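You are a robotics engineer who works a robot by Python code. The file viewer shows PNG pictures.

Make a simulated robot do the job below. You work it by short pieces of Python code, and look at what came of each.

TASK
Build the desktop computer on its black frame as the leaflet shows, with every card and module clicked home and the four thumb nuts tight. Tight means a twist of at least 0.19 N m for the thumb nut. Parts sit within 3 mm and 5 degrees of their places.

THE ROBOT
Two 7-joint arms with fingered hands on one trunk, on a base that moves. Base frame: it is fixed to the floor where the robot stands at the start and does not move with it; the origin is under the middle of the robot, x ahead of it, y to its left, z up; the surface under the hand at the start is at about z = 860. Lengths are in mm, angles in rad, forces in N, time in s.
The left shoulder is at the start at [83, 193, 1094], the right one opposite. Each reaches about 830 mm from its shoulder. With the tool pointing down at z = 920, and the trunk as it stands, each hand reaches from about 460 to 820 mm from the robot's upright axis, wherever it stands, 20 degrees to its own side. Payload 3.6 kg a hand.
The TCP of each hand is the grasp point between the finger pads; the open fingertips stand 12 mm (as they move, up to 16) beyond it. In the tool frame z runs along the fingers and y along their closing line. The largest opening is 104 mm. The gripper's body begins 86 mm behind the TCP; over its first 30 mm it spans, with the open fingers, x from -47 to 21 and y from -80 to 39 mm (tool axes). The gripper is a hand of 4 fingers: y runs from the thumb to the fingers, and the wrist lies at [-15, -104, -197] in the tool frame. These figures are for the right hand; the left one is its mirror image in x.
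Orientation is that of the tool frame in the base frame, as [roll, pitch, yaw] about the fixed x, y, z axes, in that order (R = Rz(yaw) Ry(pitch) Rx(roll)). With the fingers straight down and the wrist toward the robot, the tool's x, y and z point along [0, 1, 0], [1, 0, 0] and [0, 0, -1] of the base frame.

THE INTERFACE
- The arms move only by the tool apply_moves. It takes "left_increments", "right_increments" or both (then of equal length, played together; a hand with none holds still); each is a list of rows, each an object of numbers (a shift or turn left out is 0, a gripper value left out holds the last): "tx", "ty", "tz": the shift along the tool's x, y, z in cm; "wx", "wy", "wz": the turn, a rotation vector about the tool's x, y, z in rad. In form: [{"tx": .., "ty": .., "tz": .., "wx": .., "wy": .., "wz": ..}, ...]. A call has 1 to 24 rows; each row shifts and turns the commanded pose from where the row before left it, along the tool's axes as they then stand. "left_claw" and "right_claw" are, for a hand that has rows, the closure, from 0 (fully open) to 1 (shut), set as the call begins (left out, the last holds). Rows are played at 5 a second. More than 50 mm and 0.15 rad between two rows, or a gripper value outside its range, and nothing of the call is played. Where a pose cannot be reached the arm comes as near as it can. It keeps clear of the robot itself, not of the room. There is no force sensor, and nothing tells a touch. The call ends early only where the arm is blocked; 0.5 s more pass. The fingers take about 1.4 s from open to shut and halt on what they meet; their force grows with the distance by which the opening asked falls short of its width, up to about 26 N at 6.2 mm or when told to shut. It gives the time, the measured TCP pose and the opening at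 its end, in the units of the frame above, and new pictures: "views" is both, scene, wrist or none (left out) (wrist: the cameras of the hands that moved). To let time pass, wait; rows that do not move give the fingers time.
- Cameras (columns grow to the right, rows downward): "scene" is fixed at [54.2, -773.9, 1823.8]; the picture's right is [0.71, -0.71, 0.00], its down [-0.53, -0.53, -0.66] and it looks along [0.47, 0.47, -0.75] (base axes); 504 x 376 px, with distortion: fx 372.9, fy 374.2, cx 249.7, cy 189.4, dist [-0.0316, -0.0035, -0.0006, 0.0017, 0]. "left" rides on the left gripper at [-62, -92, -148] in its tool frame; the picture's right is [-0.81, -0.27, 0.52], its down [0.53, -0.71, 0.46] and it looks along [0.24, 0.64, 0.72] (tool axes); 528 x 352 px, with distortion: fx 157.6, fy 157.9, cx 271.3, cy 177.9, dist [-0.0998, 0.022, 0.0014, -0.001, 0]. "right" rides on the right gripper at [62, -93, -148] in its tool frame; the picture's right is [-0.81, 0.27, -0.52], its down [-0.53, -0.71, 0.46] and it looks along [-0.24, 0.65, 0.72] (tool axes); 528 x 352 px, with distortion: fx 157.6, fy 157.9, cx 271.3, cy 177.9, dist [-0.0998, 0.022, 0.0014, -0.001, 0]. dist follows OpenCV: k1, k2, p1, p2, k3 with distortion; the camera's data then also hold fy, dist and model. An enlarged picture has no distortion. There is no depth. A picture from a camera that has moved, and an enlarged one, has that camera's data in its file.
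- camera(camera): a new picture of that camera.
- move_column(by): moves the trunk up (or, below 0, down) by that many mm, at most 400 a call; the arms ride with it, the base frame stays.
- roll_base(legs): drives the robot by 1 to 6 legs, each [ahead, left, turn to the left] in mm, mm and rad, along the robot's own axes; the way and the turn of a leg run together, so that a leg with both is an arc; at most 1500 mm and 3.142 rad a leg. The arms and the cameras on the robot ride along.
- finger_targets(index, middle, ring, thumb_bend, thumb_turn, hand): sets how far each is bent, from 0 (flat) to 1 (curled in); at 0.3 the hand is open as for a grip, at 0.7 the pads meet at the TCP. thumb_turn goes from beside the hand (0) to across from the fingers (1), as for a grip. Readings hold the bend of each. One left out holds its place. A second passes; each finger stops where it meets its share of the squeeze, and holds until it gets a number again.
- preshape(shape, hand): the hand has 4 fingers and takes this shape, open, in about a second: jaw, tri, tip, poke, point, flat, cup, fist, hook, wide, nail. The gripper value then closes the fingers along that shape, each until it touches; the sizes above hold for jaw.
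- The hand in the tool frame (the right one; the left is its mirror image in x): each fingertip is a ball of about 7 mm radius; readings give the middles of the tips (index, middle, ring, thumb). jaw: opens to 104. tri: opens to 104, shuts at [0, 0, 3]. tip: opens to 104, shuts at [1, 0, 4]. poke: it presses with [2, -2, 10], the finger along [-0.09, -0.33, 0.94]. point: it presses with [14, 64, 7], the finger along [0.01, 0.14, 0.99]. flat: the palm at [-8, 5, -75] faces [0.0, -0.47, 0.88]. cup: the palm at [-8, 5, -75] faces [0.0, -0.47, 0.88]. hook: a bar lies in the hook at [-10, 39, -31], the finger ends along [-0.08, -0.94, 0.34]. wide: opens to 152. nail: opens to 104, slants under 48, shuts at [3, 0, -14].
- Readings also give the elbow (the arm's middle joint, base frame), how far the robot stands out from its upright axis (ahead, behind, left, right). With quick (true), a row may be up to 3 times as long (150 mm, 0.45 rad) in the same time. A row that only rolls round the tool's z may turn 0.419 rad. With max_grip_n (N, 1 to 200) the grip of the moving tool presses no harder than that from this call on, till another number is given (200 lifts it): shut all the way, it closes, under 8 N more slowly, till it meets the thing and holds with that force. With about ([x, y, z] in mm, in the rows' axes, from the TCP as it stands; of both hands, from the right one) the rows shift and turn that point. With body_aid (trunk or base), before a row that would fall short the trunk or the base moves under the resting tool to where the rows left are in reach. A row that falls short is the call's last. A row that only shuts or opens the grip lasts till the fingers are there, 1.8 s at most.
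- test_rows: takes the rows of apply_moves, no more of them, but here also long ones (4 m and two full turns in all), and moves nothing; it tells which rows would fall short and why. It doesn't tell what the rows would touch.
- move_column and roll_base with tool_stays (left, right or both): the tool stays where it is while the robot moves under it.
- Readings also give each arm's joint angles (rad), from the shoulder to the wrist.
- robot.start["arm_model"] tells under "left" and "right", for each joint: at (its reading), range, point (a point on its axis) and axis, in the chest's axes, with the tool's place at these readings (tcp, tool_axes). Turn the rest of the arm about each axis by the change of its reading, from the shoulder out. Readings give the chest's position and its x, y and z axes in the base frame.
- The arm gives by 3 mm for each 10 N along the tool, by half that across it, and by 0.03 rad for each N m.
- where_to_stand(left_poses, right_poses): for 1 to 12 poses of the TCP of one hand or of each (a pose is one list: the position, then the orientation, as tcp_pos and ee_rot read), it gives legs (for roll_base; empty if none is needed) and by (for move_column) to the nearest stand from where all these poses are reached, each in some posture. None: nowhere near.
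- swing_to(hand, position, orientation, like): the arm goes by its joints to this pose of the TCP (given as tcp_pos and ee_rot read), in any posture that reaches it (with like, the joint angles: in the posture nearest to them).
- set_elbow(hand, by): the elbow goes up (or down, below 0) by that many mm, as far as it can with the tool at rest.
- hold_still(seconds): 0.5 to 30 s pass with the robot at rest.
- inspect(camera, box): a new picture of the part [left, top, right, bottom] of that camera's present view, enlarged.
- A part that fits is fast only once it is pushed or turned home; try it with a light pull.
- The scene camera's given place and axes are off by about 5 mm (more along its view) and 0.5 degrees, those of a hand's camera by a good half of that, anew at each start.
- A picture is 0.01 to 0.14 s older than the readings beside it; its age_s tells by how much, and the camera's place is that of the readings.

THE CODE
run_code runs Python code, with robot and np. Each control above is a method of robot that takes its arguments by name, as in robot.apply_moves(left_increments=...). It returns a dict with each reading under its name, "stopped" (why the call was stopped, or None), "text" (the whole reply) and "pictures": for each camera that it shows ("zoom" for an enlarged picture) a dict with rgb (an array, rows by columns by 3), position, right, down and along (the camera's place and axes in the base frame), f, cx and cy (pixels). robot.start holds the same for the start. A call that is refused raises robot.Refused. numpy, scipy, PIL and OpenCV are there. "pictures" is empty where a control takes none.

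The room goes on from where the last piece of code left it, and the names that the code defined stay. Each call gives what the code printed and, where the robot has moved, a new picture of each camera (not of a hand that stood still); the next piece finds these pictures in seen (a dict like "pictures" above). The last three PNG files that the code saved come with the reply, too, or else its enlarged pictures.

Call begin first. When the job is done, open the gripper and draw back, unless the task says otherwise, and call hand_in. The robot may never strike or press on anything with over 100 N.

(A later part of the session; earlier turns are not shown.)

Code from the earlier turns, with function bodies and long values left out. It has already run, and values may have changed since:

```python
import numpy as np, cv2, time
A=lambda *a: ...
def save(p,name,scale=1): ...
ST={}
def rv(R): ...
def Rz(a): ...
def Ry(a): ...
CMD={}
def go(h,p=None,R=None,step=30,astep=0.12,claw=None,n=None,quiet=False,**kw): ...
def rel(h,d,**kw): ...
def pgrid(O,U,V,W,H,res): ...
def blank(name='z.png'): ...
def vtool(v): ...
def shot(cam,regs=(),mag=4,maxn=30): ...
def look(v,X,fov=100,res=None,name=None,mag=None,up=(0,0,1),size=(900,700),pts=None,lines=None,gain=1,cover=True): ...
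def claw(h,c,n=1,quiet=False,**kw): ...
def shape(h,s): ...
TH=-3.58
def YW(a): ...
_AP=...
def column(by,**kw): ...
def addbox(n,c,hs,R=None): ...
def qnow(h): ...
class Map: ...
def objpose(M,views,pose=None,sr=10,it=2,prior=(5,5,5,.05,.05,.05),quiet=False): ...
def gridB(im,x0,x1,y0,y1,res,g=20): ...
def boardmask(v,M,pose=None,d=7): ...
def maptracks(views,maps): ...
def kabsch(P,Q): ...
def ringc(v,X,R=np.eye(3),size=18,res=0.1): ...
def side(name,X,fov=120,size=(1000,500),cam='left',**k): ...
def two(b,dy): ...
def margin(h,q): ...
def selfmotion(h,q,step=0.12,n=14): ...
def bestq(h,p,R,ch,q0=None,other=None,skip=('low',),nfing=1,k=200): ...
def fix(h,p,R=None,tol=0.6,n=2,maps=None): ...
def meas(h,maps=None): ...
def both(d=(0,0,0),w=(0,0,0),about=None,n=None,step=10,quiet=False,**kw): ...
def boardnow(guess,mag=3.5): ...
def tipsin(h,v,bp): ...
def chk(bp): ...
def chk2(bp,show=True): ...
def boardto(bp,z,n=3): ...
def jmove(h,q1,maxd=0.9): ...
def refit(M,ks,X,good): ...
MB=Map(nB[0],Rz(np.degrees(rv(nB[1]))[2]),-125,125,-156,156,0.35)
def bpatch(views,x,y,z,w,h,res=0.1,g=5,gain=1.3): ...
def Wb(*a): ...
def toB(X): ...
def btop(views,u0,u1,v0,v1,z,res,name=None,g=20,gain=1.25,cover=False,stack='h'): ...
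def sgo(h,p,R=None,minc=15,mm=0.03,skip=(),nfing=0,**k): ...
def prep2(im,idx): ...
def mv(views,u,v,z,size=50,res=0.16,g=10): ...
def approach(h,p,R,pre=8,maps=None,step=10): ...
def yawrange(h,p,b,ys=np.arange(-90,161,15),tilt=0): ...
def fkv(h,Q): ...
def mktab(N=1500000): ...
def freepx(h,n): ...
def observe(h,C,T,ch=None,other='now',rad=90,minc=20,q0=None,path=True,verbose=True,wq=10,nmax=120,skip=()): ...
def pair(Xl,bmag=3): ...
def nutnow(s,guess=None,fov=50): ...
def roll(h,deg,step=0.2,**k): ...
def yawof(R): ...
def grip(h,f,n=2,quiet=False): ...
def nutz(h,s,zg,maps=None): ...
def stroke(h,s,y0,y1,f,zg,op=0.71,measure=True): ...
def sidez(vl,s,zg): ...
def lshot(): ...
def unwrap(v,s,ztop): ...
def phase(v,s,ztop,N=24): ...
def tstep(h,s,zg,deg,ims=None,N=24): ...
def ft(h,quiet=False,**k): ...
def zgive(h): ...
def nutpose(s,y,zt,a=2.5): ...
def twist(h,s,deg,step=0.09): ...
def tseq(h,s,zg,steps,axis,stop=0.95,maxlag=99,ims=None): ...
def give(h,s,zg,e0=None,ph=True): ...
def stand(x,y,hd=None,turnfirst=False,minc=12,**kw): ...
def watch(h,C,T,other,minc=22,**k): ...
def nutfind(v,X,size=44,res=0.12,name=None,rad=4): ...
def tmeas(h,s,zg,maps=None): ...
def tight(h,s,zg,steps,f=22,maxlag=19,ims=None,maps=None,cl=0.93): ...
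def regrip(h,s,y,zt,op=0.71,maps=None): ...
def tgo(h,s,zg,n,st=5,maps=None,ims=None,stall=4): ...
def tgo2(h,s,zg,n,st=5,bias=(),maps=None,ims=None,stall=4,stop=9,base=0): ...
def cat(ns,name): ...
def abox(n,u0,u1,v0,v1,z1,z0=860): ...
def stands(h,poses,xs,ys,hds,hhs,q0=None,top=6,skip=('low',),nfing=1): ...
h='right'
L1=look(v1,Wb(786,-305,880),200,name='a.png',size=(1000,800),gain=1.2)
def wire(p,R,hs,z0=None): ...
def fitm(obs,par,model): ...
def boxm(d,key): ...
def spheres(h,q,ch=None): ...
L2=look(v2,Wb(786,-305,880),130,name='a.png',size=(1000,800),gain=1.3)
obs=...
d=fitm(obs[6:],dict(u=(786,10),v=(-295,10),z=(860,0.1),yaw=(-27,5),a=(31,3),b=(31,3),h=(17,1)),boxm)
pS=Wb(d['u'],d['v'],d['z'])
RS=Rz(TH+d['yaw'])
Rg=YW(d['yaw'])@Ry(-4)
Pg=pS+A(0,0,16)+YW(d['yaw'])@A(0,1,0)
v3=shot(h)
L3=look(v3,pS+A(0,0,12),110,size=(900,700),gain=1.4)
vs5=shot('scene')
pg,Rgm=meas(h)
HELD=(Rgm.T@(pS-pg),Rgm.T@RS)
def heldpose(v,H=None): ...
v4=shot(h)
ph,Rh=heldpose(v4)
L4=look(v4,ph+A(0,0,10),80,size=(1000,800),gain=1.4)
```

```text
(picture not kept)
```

```python
HELD=(HELD[0]+A(0,-0.9,0),HELD[1])
def toolfor(p,R,H=None):
    H=H or HELD; Rt=R@H[1].T; return A(p)-Rt@H[0],Rt
sgo(h,(620,-300,1060),YW(0)@Ry(-4))
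stand(-150,-150); stand(-150,55)
column(-30)
Pk=MB.W((-30.7,114.3,2)); RKs=MB.R
p,R=toolfor(Pk+A(0,0,30),RKs)
sgo(h,p+A(0,0,90),R); sgo(h,p,R,skip=('low',))
vl,vr=pair(Pk); 
hs=(15.7,15.75,17.3); ph,Rh=heldpose(vr); print(MB.R.T@(ph-MB.p),np.degrees(rv(MB.R.T@Rh)))
sock=wire(MB.W((-30.7,114.3,0)),MB.R,(17.25,17.25,5),0)[1:2]
Lr=look(vr,Pk+A(0,0,15),110,size=(900,800),gain=1.4); Ll=look(vl,Pk+A(0,0,20),110,size=(900,800),gain=1.4)
save(np.hstack([L.draw(lines=wire(ph,Rh,hs,0)+sock) for L in (Ll,Lr)]),'a.png')
```

```text
r t698 p [ 620.4 -299.6 1058.2] err [ 0.4  0.4 -1.8] [-0.  -0.2 -0.1] w 26.2 q [ 1.99  0.87 -1.32  1.92  1.   -1.58  1.1 ] 
base [-143.4   -148.2      4.985] t 700.1 out [611.0, 260.0, 512.0, 483.0] 
base [-152.6     51.6      4.927] t 702.6 out [612.0, 260.0, 511.0, 484.0] 
trunk 70.0 
r t706 p [ 427.1   97.1 1020.5] err [4.3 0.1 3.4] [-0.1 -0.1 -0.1] w 26.3 q [ 1.86  0.24 -1.12  1.62  0.69 -1.87  1.18] 
r t707 p [425.8  96.1 929.3] err [ 3.  -0.9  2.2] [ 0.1 -0.1 -0.1] w 26.4 q [ 1.71  0.27 -1.22  1.63  0.57 -1.73  1.24] 
[-27.008 113.926  34.008] [ 0.038 -0.134 -0.067]
at 707 s; pictures: scene, right, left, a.png
```

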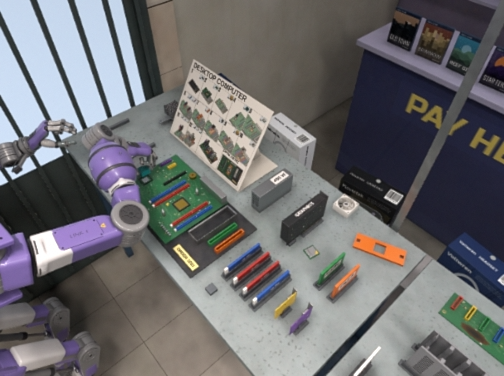

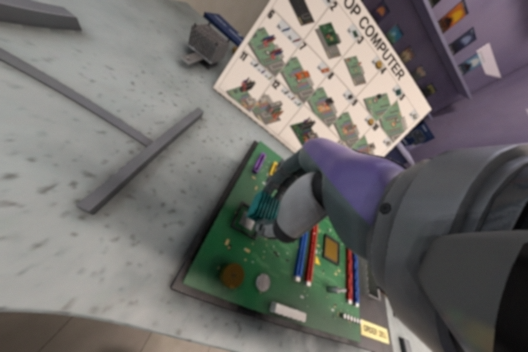

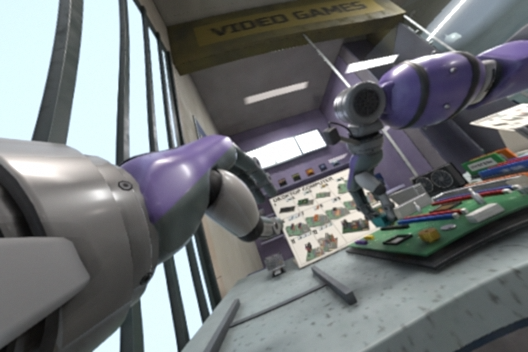

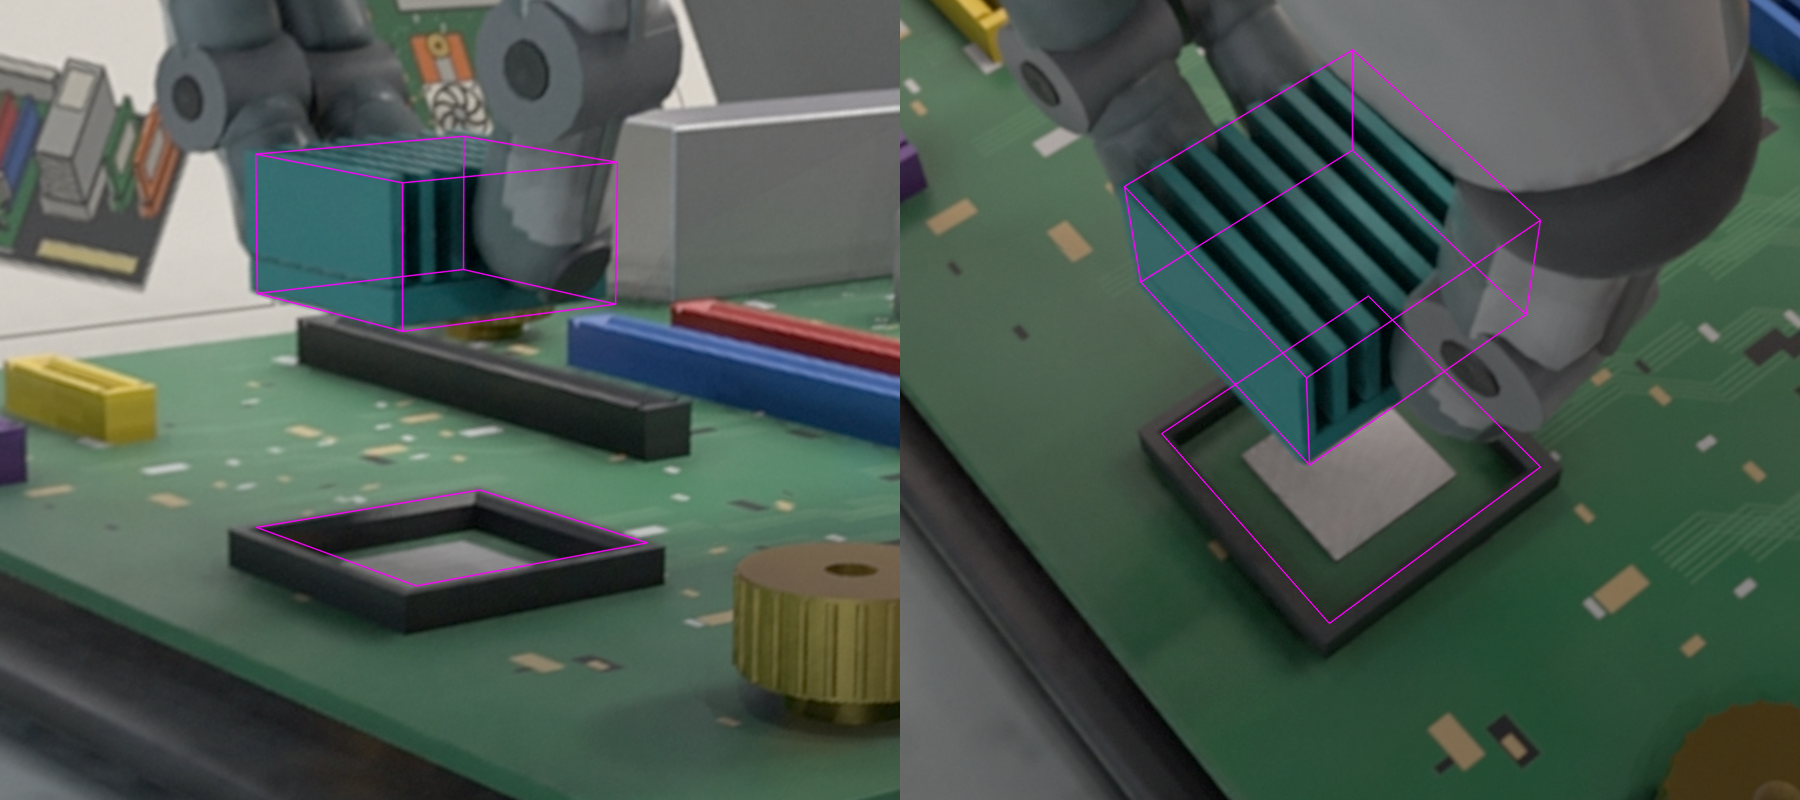

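```python
def inboard(p,R): return (MB.R.T@(p-MB.p)).round(2),np.degrees(rv(MB.R.T@R)).round(2)
def showboth(X,lines,fov=90,name='a.png',size=(900,700),vs=None,gain=1.4):
    vl,vr=vs or pair(X); ph,Rh=heldpose(vr); print('held',*inboard(ph,Rh),'cmd err',(vtool(vr)[0]-CMD[h][0]).round(2),'w',ST[h+'_width'])
    Ls=[look(v,X,fov,size=size,gain=gain) for v in (vl,vr)]
    save(np.hstack([L.draw(lines=lines(ph,Rh)) for L in Ls]),name); return Ls
Pk=MB.W((-30.9,114.1,0))
p,R=toolfor(Pk+A(0,0,8),RKs)
fix(h,p+A(0,0,8),R,maps=[MB],n=1); rel(h,(0,0,-8),step=4); fix(h,p,R,maps=[MB],n=2,tol=0.4)
Ls=showboth(Pk+A(0,0,10),lambda ph,Rh:wire(ph,Rh,hs,0)[:1]+sock,80)
```

```text
fix right [ 0.26 -0.19 -0.4 ] [ 0.08 -0.09 -0.09] q [ 1.67  0.28 -1.23  1.64  0.54 -1.71  1.26]
r t708 p [422.1  97.1 901.5] err [ 3.1 -0.3  0.4] [-0.  -0.3 -0.2] w 26.4 q [ 1.66  0.28 -1.24  1.63  0.53 -1.7   1.26] 
fix right [ 0.19 -0.34  0.01] [ 0.06 -0.08 -0.07] q [ 1.66  0.28 -1.24  1.63  0.53 -1.7   1.26]
held [-30.67 113.78   7.99] [ 0.06 -0.07 -0.07] cmd err [ 3.28 -0.77  0.47] w 26.4
at 709 s; pictures: scene, right, a.png
```

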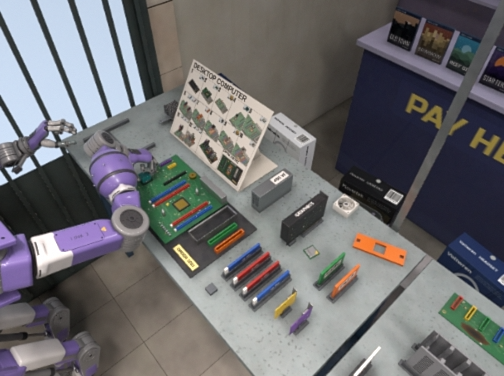

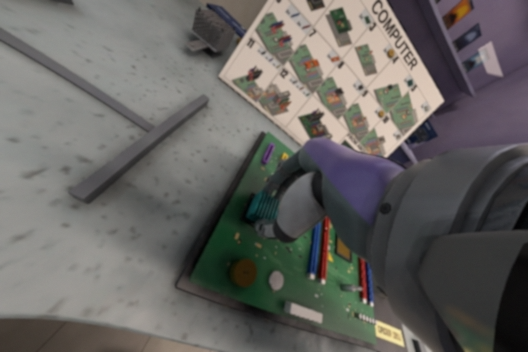

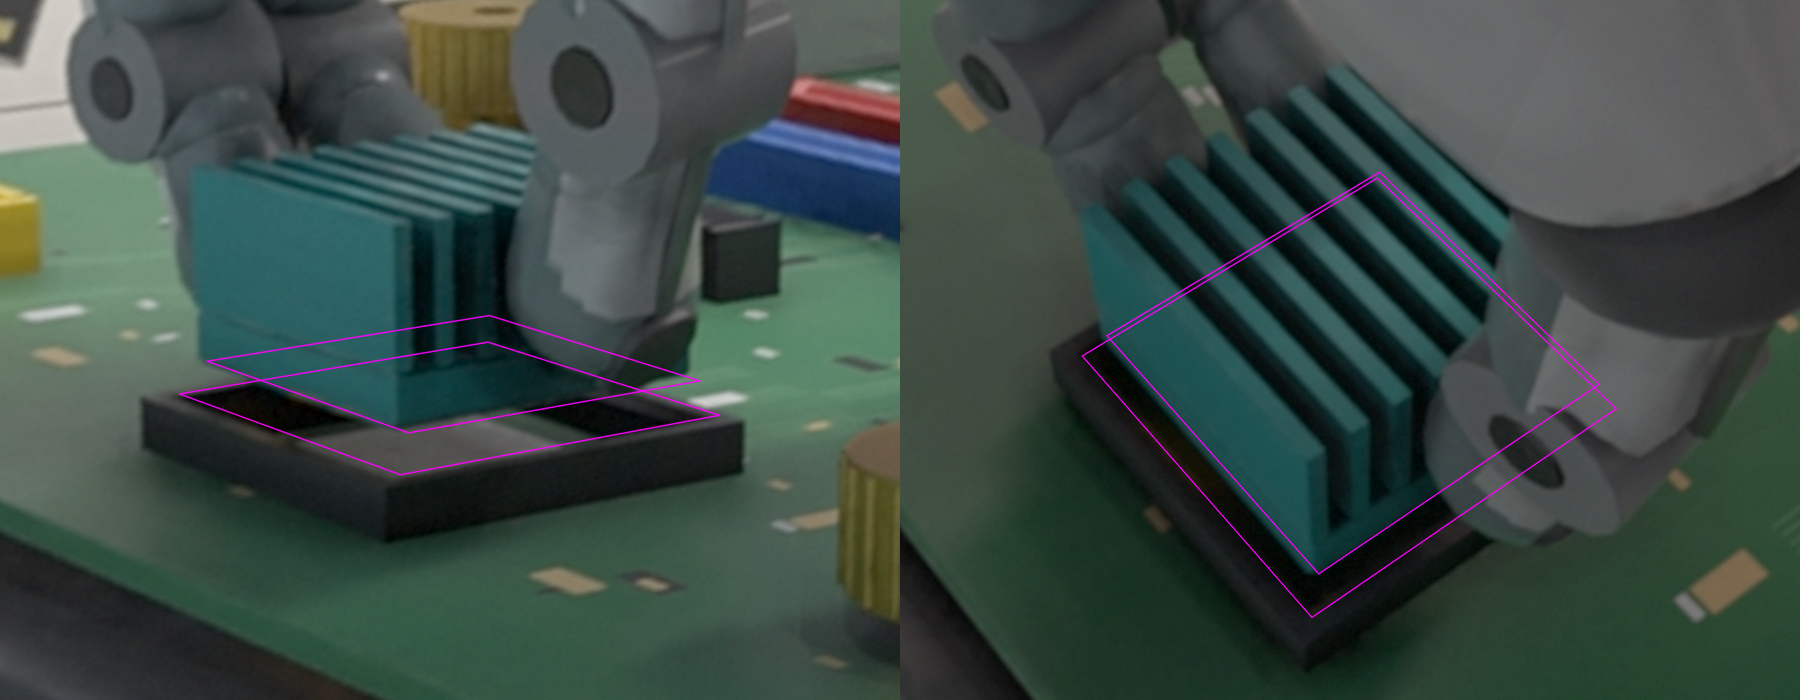

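```python
rel(h,(0,0,-7.3),step=2)
Ls=showboth(Pk+A(0,0,8),lambda ph,Rh:wire(ph,Rh,hs,0)[1:2],80)
```

```text
r t710 p [421.7  96.2 896. ] err [ 2.2 -1.   0.7] [ 0.  -0.4 -0.3] w 27.3 q [ 1.65  0.28 -1.24  1.63  0.52 -1.69  1.26] 
held [-31.31 113.83   2.28] [ 0.1  -0.1  -0.07] cmd err [ 2.64 -0.69  2.06] w 27.3
at 710 s; pictures: scene, right, a.png
```

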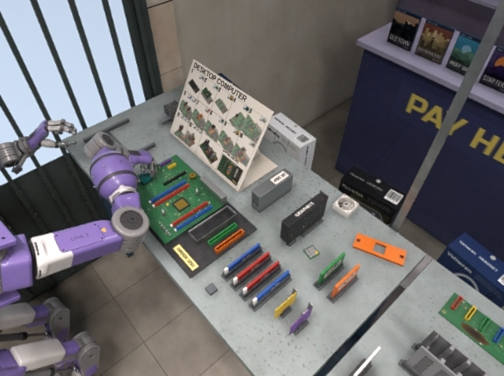

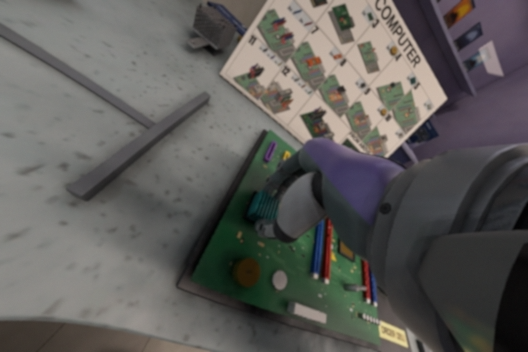

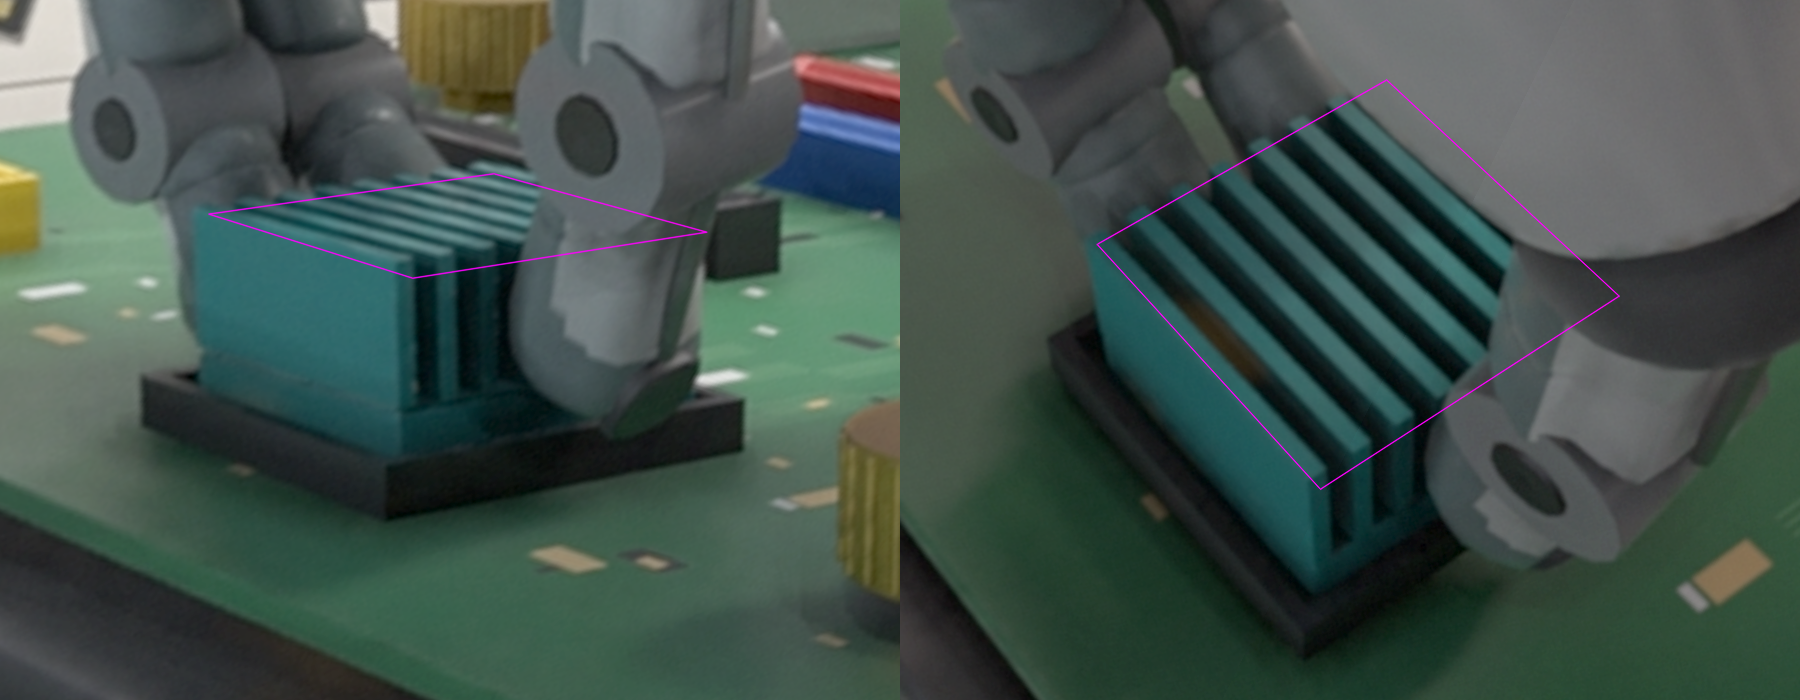

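```python
claw(h,0.60,n=2); rel(h,(0,0,30),step=8)
vl,vr=pair(Pk)
Ls=showboth(Pk+A(0,0,8),lambda ph,Rh:wire(MB.W((-30.7,114.3,2)),MB.R,hs,0)[1:2],70,vs=(vl,vr))
```

```text
right claw 0.6 w 39.9 [[9.9, 27.7, 4.7], [-8.1, 28.5, 3.7], [-25.8, -6.8, -56.0], [0.6, -27.9, 2.4]] [0.53, 0.54, 0.96, 0.56, 1.0] 
r t713 p [420.7  96.8 926. ] err [ 1.2 -0.4  0.7] [ 0.  -0.4 -0.3] w 39.7 q [ 1.69  0.27 -1.21  1.66  0.56 -1.75  1.24] 
held [-32.51 113.23  30.91] [ 0.07 -0.08 -0.04] cmd err [ 1.41 -1.21  0.69] w 39.7
at 713 s; pictures: scene, right, a.png
```

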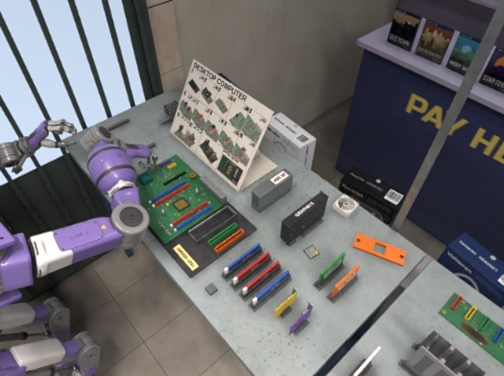

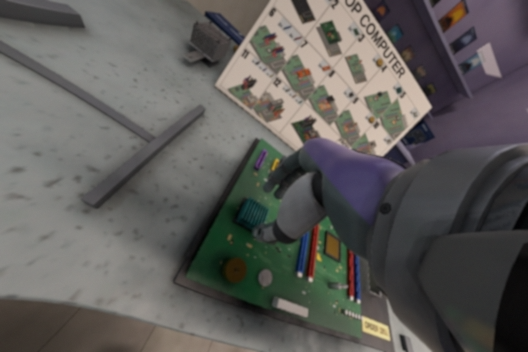

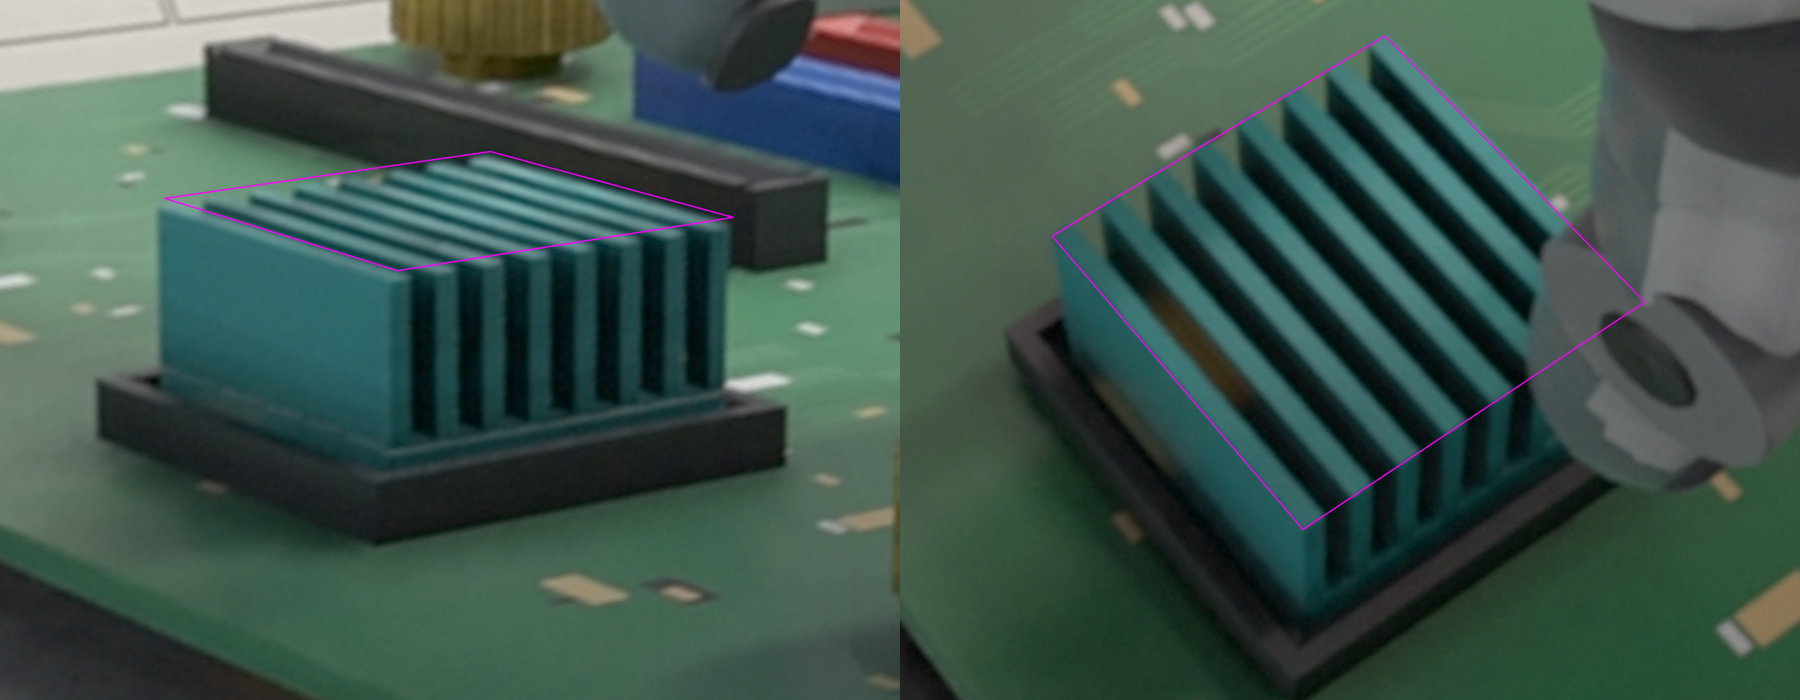

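```python
rel(h,(0,0,10)); claw(h,0.93,n=6,max_grip_n=200)
top_=MB.W((-30.7,114.3,18.8))
fix(h,top_+A(0,0,18),YW(0),maps=[MB],n=1)
def press(h,steps,maps=[MB],fmax=45):
    p0,R0_=meas(h,maps); e0=p0-CMD[h][0]; out=[]
    for s in steps:
        rel(h,(0,0,-s),step=3,quiet=True); p,R=meas(h,maps); F=(p-CMD[h][0]-e0)/A(.15,.15,.3); t=A(ST[h+'_fingertips'])
        print(' z %.2f F'%(p[2]-MB.p[2]),F.round(0),'xy',(p-p0)[:2].round(1),'w',ST[h+'_width'],t[[0,1,3]].round(0).astype(int).tolist()); out.append((p,F))
        if F[2]>fmax: break
    return out
o=press(h,[5,3,3,3,3],fmax=22)
Ls=showboth(Pk+A(0,0,12),lambda ph,Rh:wire(MB.W((-30.7,114.3,2)),MB.R,hs,0)[1:2],70)
```

```text
r t713 p [418.8  97.4 936.7] err [-0.7  0.2  1.4] [ 0.  -0.4 -0.3] w 39.7 q [ 1.7   0.27 -1.19  1.66  0.56 -1.77  1.24] 
right claw 0.93 w 5.8 [[9.1, 10.1, 4.0], [-8.5, 11.2, 3.8], [-25.8, -6.8, -56.0], [0.0, -11.1, 2.9]] [0.68, 0.67, 0.95, 0.68, 1.0] 
fix right [-0.3   0.05  0.06] [0.09 0.14 0.1 ] q [ 1.66  0.31 -1.2   1.68  0.56 -1.68  1.28]
 z 32.05 F [-0.  0.  1.] xy [-0.1  0.1] w 5.8 [[9, 10, 4], [-8, 11, 4], [0, -11, 3]]
 z 31.73 F [-0.  2. 10.] xy [-0.   0.2] w 5.9 [[9, 10, 4], [-8, 11, 4], [0, -11, 3]]
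 z 31.37 F [ 3.  6. 18.] xy [0.4 0.8] w 8.7 [[9, 10, 4], [-8, 11, 4], [-1, -12, 3]]
 z 30.62 F [ 0.  6. 26.] xy [0.  0.9] w 9.7 [[9, 8, 3], [-9, 8, 3], [-1, -12, 2]]
held [-32.66 117.01  15.41] [3.99 0.01 0.45] cmd err [ 0.93 -0.07  8.23] w 9.7
at 719 s; pictures: scene, right, a.png
```

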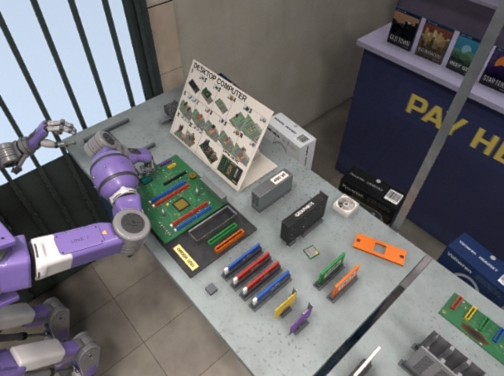

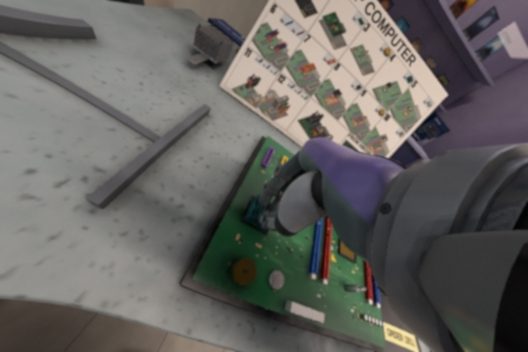

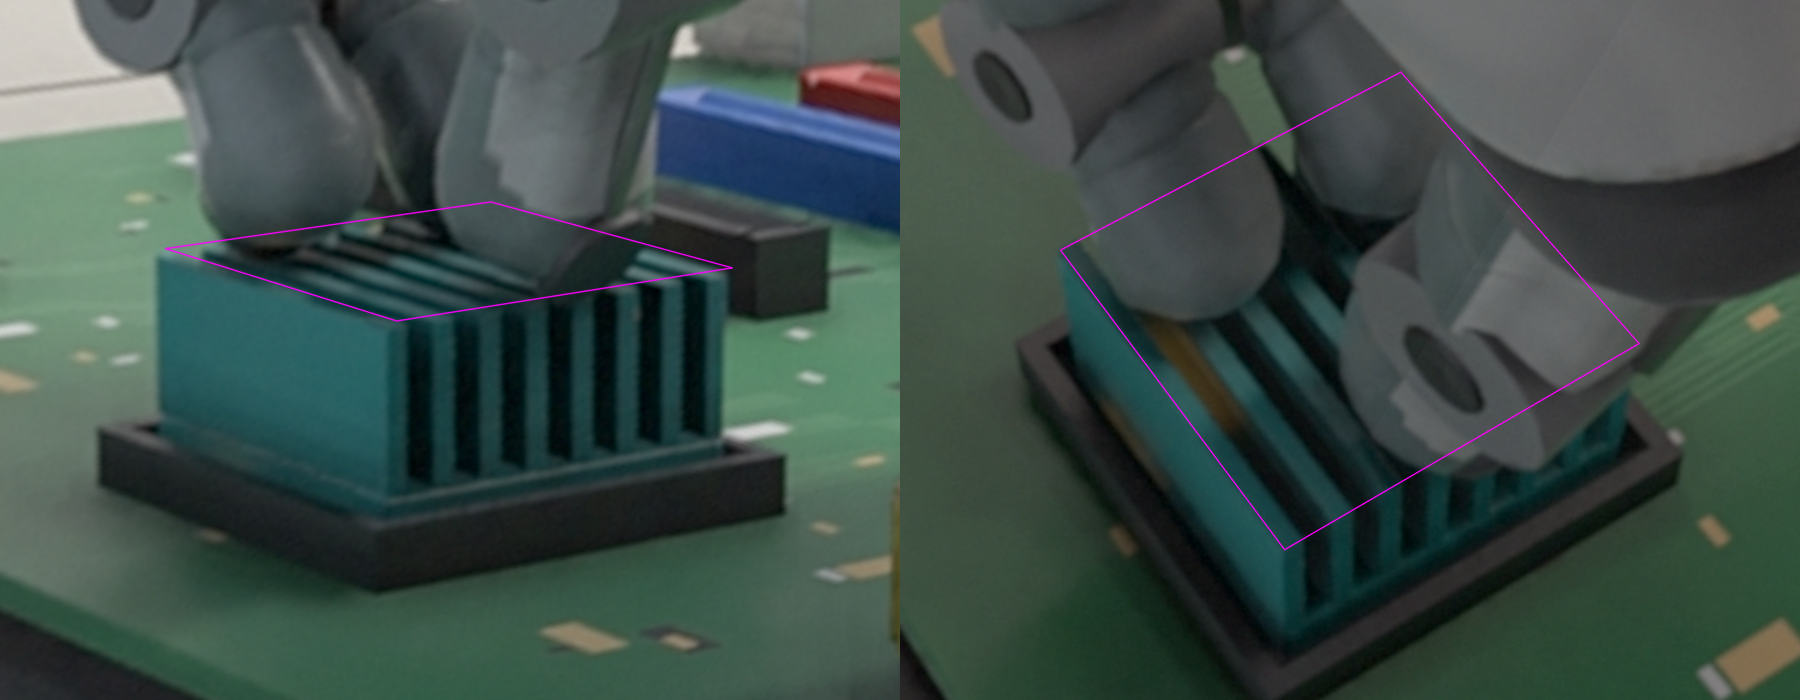

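```python
rel(h,(0,0,30),step=8); rel(h,(0,0,90)); claw(h,0.55,n=2)
print(_AP['right'][5].round(2).tolist())
Pc=Wb(639,-446,874); Ps_=MB.W((-0.7,-59.6,20))
addbox('io',MB.W((111,-89.5,16)),(10.5,60,16),MB.R)
qq=qnow(h)
print('pick -11'); o=stands(h,[(Pc,YW(-11)),(Pc+A(0,0,110),YW(-11))],[-20,50],[-500,-400,-300],[-4,20],[70],top=3)
q180=A(2.2,0.9,-1.6,1.5,2.4,-0.8,-1.2)
print('place 180'); o=stands(h,[(Ps_,YW(180)),(Ps_+A(0,0,60),YW(180))],[-100,-20,50],[-400,-300,-200,-100],[0,20,40],[70,140],top=6,q0=q180)
print('place 90'); o=stands(h,[(Ps_,YW(90)),(Ps_+A(0,0,60),YW(90))],[-150,-50],[-200,-100,0],[0,15],[70],top=3)
print('pick -101'); o=stands(h,[(Pc,YW(-101)),(Pc+A(0,0,110),YW(-101))],[-20,50],[-400,-250,-100],[-40,-20,0],[70,140],top=3)
```

```text
r t720 p [422.1  97.4 932.5] err [ 2.  -1.5  0.3] [-0.  -0.1 -0.2] w 8.4 q [ 1.68  0.3  -1.18  1.68  0.57 -1.71  1.26] 
r t722 p [ 422.3   98.  1023.4] err [ 2.2 -0.9  1.2] [-0.  -0.2 -0.2] w 7.2 q [ 1.83  0.27 -1.08  1.68  0.7  -1.86  1.2 ] 
right claw 0.55 w 45.0 [[8.7, 29.7, 3.9], [-8.8, 30.5, 3.9], [-25.6, -7.3, -56.5], [0.1, -31.1, 3.5]] [0.52, 0.52, 0.95, 0.53, 1.0] 
[[-1.15, 2.97], [-0.4, 2.57], [-2.57, 2.57], [0.03, 2.51], [-2.86, 2.86], [-2.01, 2.01], [-3.0, 3.0]]
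pick -11
24 (50, -300, -4, 70) m0.48 clr 24 gpu [ 1.62  0.73 -1.28  1.87  0.63 -1.44  1.27]
24 (50, -500, -4, 70) m0.43 clr 24 gpu [ 1.81  0.18 -1.54  1.59  0.67 -1.57  1.59]
24 (-20, -400, 20, 70) m0.40 clr 24 gpu [ 1.55  0.99 -1.19  1.85  0.65 -1.49  1.43]
place 180
80 (50, -200, 40, 140) m0.60 clr 80 io [ 1.7   0.88 -1.68  1.74  2.03 -1.31 -1.67]
80 (50, -300, 40, 140) m0.57 clr 80 io [ 1.71  0.57 -1.66  1.41  2.07 -1.34 -1.67]
77 (50, -300, 40, 70) m0.51 clr 80 io [ 1.96  0.65 -1.61  1.6   2.12 -1.4  -1.52]
77 (50, -200, 40, 70) m0.51 clr 80 io [ 1.95  0.97 -1.62  1.91  2.1  -1.39 -1.53]
76 (50, -100, 20, 140) m0.51 clr 80 io [ 1.74  0.67 -1.74  1.67  2.03 -1.43 -1.83]
76 (50, -200, 20, 140) m0.51 clr 80 io [ 1.73  0.36 -1.71  1.4   2.06 -1.43 -1.79]
place 90
84 (-50, -100, 15, 70) m0.56 clr 84 io [ 1.55  0.91 -1.12  1.93  1.5  -1.09 -0.36]
84 (-50, 0, 0, 70) m0.74 clr 84 io [ 1.62  0.77 -1.15  1.75  1.65 -1.19 -0.66]
84 (-150, 0, 0, 70) m0.68 clr 84 io [ 1.72  0.52 -1.15  1.2   1.72 -1.28 -0.95]
pick -101
-10 (50, -250, -20, 70) m0.14 clr -10 gpu [ 1.94 -0.12 -1.68  0.75  1.08 -1.87  2.32]
-10 (50, -250, 0, 140) m0.18 clr -10 gpu [ 1.67  0.4  -1.65  1.07  1.07 -1.83  2.53]
-10 (50, -100, 0, 140) m0.25 clr -10 gpu [ 1.55  0.66 -1.4   1.05  0.83 -1.75  2.22]
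at 723 s; pictures: scene, right
```

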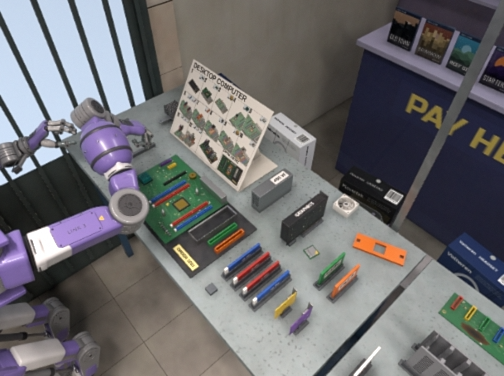

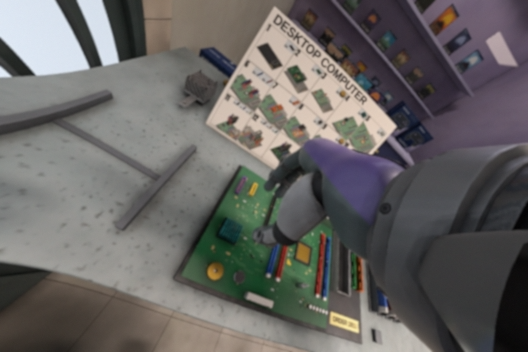

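```python
o=stands(h,[(Ps_,YW(180)),(Ps_+A(0,0,100),YW(180)),(Ps_+A(0,0,100),YW(135)),(Ps_+A(0,0,100),YW(90))],[-60,0,50],[-100,0,80],[0,10],[100,140],top=5,q0=q180)
sgo(h,(400,-100,1060),YW(-11)); column(30)
stand(-150,-330); stand(20,-330)
sgo(h,Wb(639,-440,1020),YW(-11))
sgo(h,Wb(625,-470,960),YW(-11))
v1=shot(h); L1=look(v1,Wb(639,-446,864),80,size=(900,800),gain=1.3)
sgo(h,Wb(639,-446,1000),YW(-11)); sgo(h,Wb(600,-446,1000),YW(60))
sgo(h,Wb(620,-446,990),YW(60))
v2=shot(h); L2=look(v2,Wb(639,-446,864),80,size=(900,800),gain=1.3)
save(np.hstack([L1.im,L2.im]),'a.png')
```

```text
57 (50, -100, 0, 140) m0.38 clr 80 io [ 1.77  0.16 -1.77  1.3   2.07 -1.55 -1.99]
55 (50, 0, 0, 140) m0.37 clr 80 io [ 1.8   0.44 -1.81  1.51  2.04 -1.55 -2.08]
52 (50, -100, 0, 100) m0.35 clr 80 io [ 1.92  0.2  -1.75  1.42  2.12 -1.56 -1.91]
52 (0, -100, 10, 140) m0.35 clr 80 io [ 1.77  0.34 -1.76  1.24  2.08 -1.57 -2.06]
50 (50, 0, 0, 100) m0.33 clr 80 io [ 1.96  0.48 -1.8   1.62  2.1  -1.58 -2.  ]
r t725 p [ 401.4 -101.5 1058.9] err [ 1.4 -1.5 -1.1] [ 0.2 -0.3 -0. ] w 45.3 q [ 1.92  0.85 -1.07  2.    0.98 -1.82  1.26] 
trunk 100.0 
base [-152.8   -330.8      5.042] t 730.1 out [599.0, 260.0, 520.0, 454.0] 
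base [  18.7  -330.3     4.87] t 732.0 out [600.0, 260.0, 520.0, 454.0] 
r t733 p [ 609.9 -480.1 1021. ] err [-0.4 -1.1  1. ] [-0.2 -0.1 -0.3] w 45.3 q [ 1.59  0.73 -0.92  1.87  0.7  -1.76  1.13] 
r t734 p [ 594.8 -508.2  960. ] err [ 0.4 -0.1  0. ] [ 0.  -0.2 -0. ] w 45.3 q [ 1.45  0.86 -0.95  1.95  0.66 -1.62  1.17] 
r t735 p [ 610.5 -484.8  999.5] err [ 0.6  0.2 -0.5] [ 0.  -0.2 -0.1] w 45.3 q [ 1.56  0.76 -0.93  1.87  0.69 -1.72  1.14] 
r t738 p [ 570.5 -482.1  999.9] err [-0.5  0.5 -0.1] [ 0.2 -0.2  0.3] w 45.3 q [ 1.48  0.96 -0.82  1.78  1.48 -1.28 -0.24] 
r t738 p [ 589.9 -484.7  989.6] err [-1.  -0.9 -0.4] [ 0.  -0.   0.1] w 45.3 q [ 1.49  0.91 -0.83  1.68  1.46 -1.27 -0.3 ]
at 738 s; pictures: scene, right, left, a.png
```

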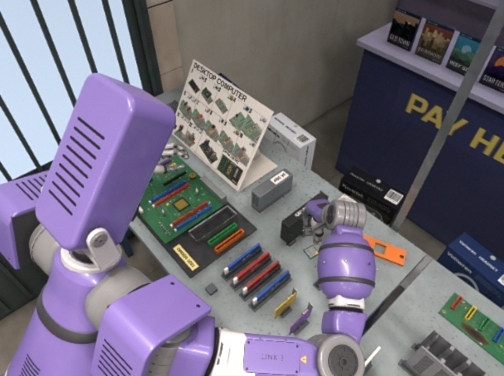

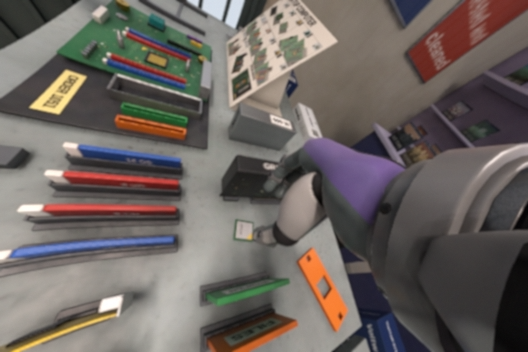

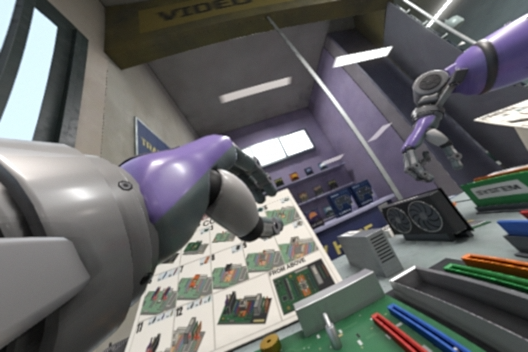

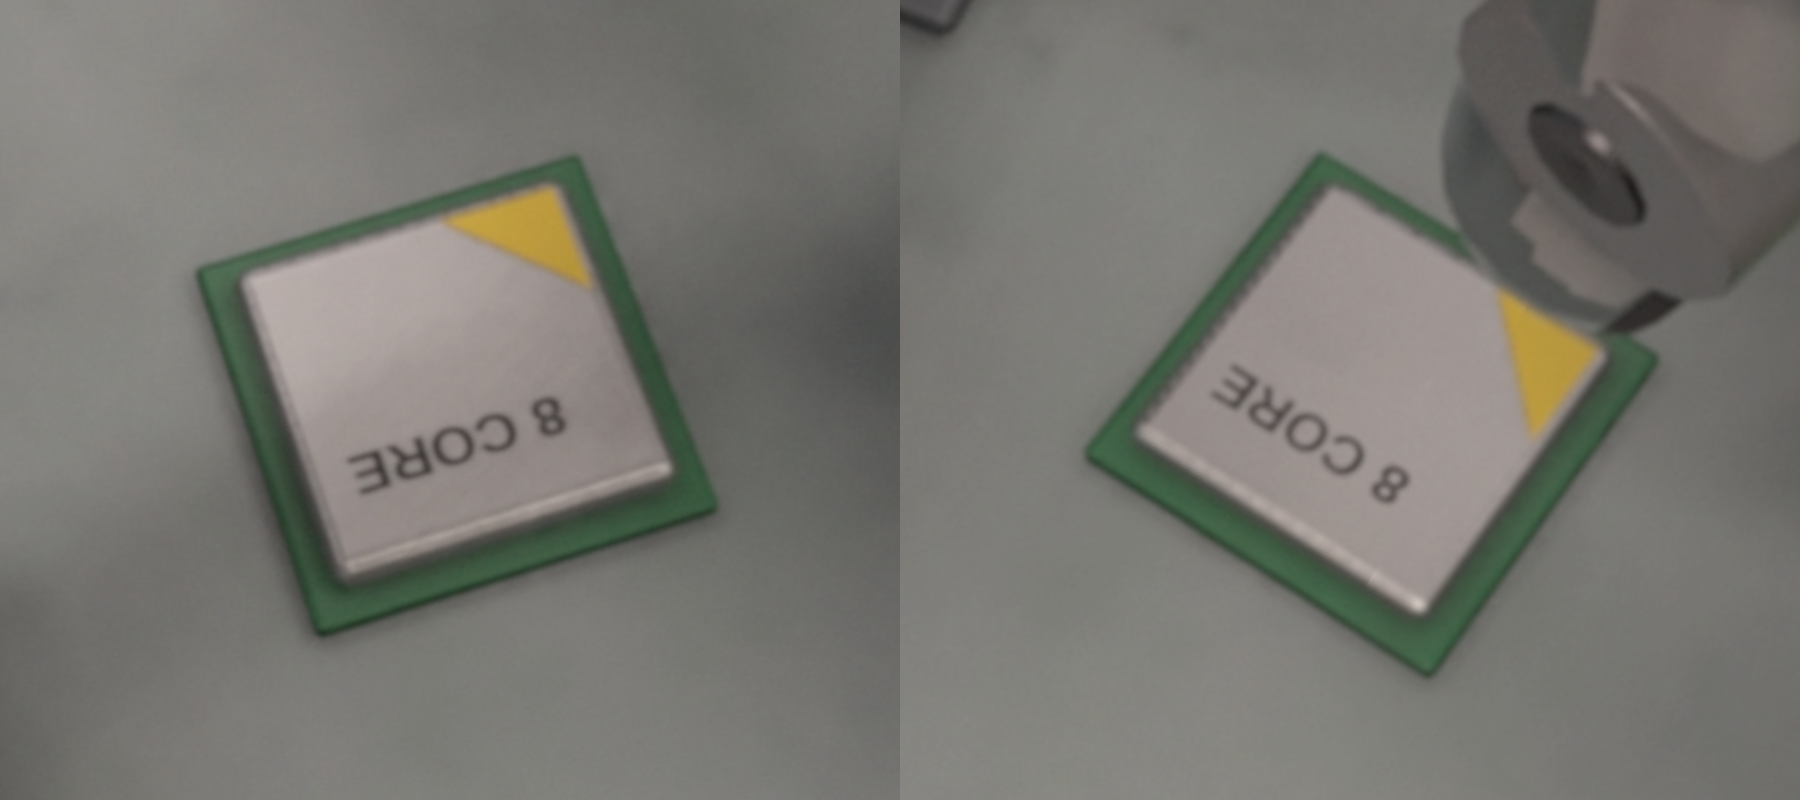

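```python
def cpum(d,k):
    w=d['a'] if k[2]<2 else d['l']; z=[0,d['t'],d['t']+d['h']][k[2]]
    return Wb(d['u'],d['v'],d['z'])+Rz(TH+d['yaw'])@A(k[0]*w/2,k[1]*w/2,z)
obs=[(L1.o(196,270),(1,1,1)),(L1.o(578,154),(1,-1,1)),(L1.o(719,507),(-1,-1,1)),(L1.o(318,631),(-1,1,1)),
(L1.o(242,279),(1,1,2)),(L1.o(556,183),(1,-1,2)),(L1.o(673,468),(-1,-1,2)),(L1.o(342,570),(-1,1,2)),
(L2.o(420,152),(1,1,1)),(L2.o(761,356),(1,-1,1)),(L2.o(530,676),(-1,-1,1)),(L2.o(186,452),(-1,1,1)),
(L2.o(433,183),(1,1,2)),(L2.o(708,349),(1,-1,2)),(L2.o(521,610),(-1,-1,2)),(L2.o(238,429),(-1,1,2))]
d=fitm(obs,dict(u=(639,10),v=(-446,10),z=(862,5),yaw=(-11,5),a=(37,3),l=(30,3),t=(1.6,0.01),h=(3,2)),cpum); CP=d
vl=shot('left'); La=look(vl,Wb(d['u'],d['v'],864),110,size=(900,500),gain=1.2,mag=6)
vs5=shot('scene'); Lb=look(vs5,Wb(d['u'],d['v'],864),110,size=(900,500),gain=1.2,mag=6)
save(np.hstack([La.im,Lb.im]),'a.png'); print(vl.P[0])
```

```text
u=641.10(0.15) v=-447.64(0.07) z=859.05(0.36) yaw=-11.29(0.17) a=37.26(0.15) l=30.17(0.14) t=1.60(0.01) h=3.02(0.32) | res [0.11 0.24 0.12 0.38 0.1  0.11 0.38 0.47 0.29 0.19 0.36 0.09 0.16 0.15 0.3  0.17]
[ 305.136  -48.001 1009.203]
at 738 s; pictures: a.png
```

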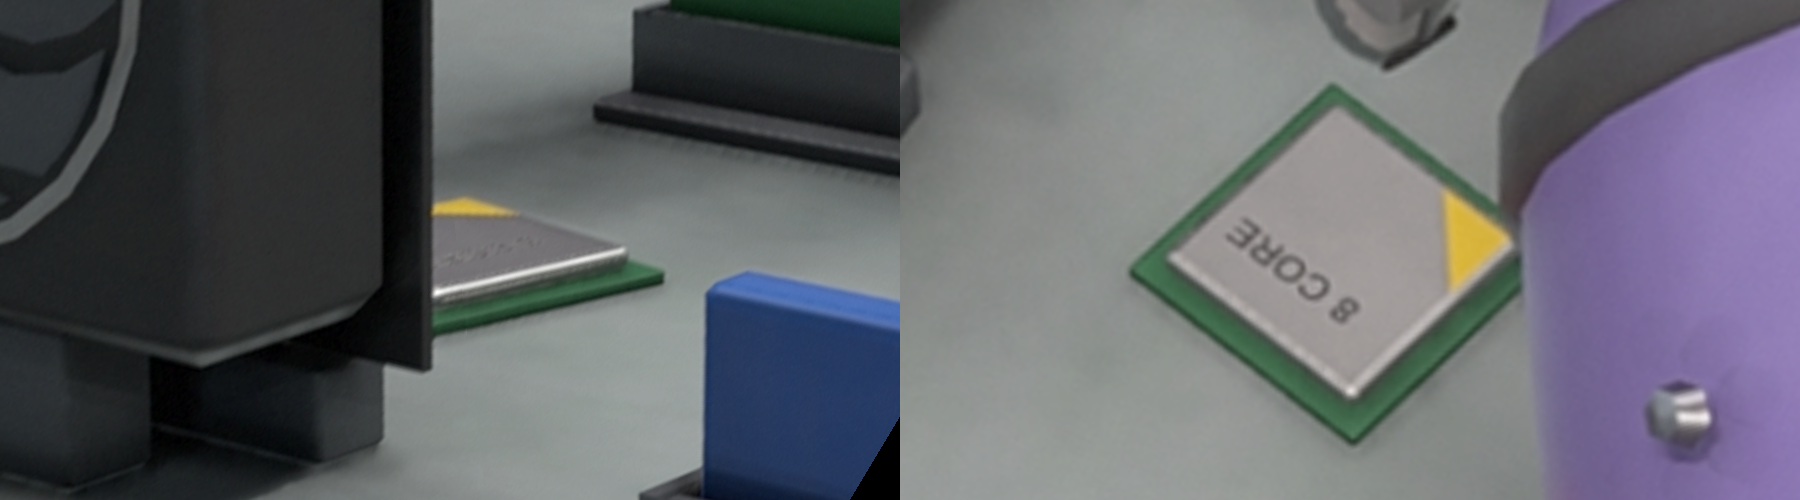

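```python
sgo(h,(470,-300,1020),YW(37)); shape(h,'nail'); ims=[]
def nview(v,h,res=0.14,y0=-45,y1=45,z0=-30,z1=22,x=2):
    p,R=vtool(shot(h)); G=pgrid(p+R@A(x,y1,z0),-R[:,1],R[:,2],y1-y0,z1-z0,res)
    v.cover(G[::20,::20],6); im=v.sample(G)[0]; im=(255*(im/255)**0.7).astype(np.uint8)
    for y in range(-40,41,10):
        for z in range(-20,21,10):
            cv2.drawMarker(im,(int((y1-y)/res),int((z-z0)/res)),(255,0,255) if y or z else (255,255,0),cv2.MARKER_CROSS,7 if y or z else 12,1)
    return im
for c in (0.5,0.55,0.6,0.65,0.7,0.75):
    claw(h,c,n=2); ims.append(nview(shot('left'),h))
save(np.vstack([np.hstack(ims[:3]),np.hstack(ims[3:])]),'a.png')
```

```text
r t741 p [ 469.9 -300.2 1020. ] err [-0.1 -0.2  0. ] [ 0.2 -0.2  0.1] w 45.3 q [ 1.61  0.54 -1.03  2.21  0.9  -1.65  0.9 ] 
right nail w 90.1 [[-0.1, 58.1, 1.8], [-8.8, -3.2, -44.6], [-25.6, -7.3, -56.5], [1.0, -59.4, 1.4]] 
right claw 0.5 w 51.6 [[1.0, 28.6, -11.5], [-9.1, -4.1, -47.8], [-25.6, -7.3, -56.5], [0.9, -30.1, -11.6]] [0.6, 0.94, 0.96, 0.38, 1.0] 
right claw 0.55 w 47.9 [[1.4, 29.8, -13.9], [-8.1, -4.5, -46.9], [-25.5, -6.9, -55.4], [-0.2, -30.5, -13.8]] [0.61, 0.93, 0.95, 0.39, 1.0] 
right claw 0.6 w 43.1 [[1.3, 27.8, -13.7], [-9.3, -3.7, -48.3], [-24.5, -6.6, -56.0], [1.4, -28.7, -15.0]] [0.64, 0.93, 0.95, 0.42, 1.0] 
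right claw 0.65 w 36.8 [[1.7, 24.9, -14.5], [-9.6, -3.5, -46.9], [-25.8, -6.9, -54.8], [1.7, -26.5, -14.4]] [0.67, 0.93, 0.95, 0.45, 1.0] 
right claw 0.7 w 31.3 [[1.6, 21.8, -14.5], [-9.6, -3.5, -46.9], [-25.8, -6.9, -54.8], [2.4, -23.2, -14.6]] [0.7, 0.93, 0.95, 0.5, 1.0] 
right claw 0.75 w 26.0 [[2.5, 19.5, -13.8], [-9.6, -3.5, -46.9], [-25.8, -6.9, -54.8], [1.9, -19.6, -15.7]] [0.71, 0.93, 0.95, 0.5, 1.0]
at 748 s; pictures: scene, right, a.png
```

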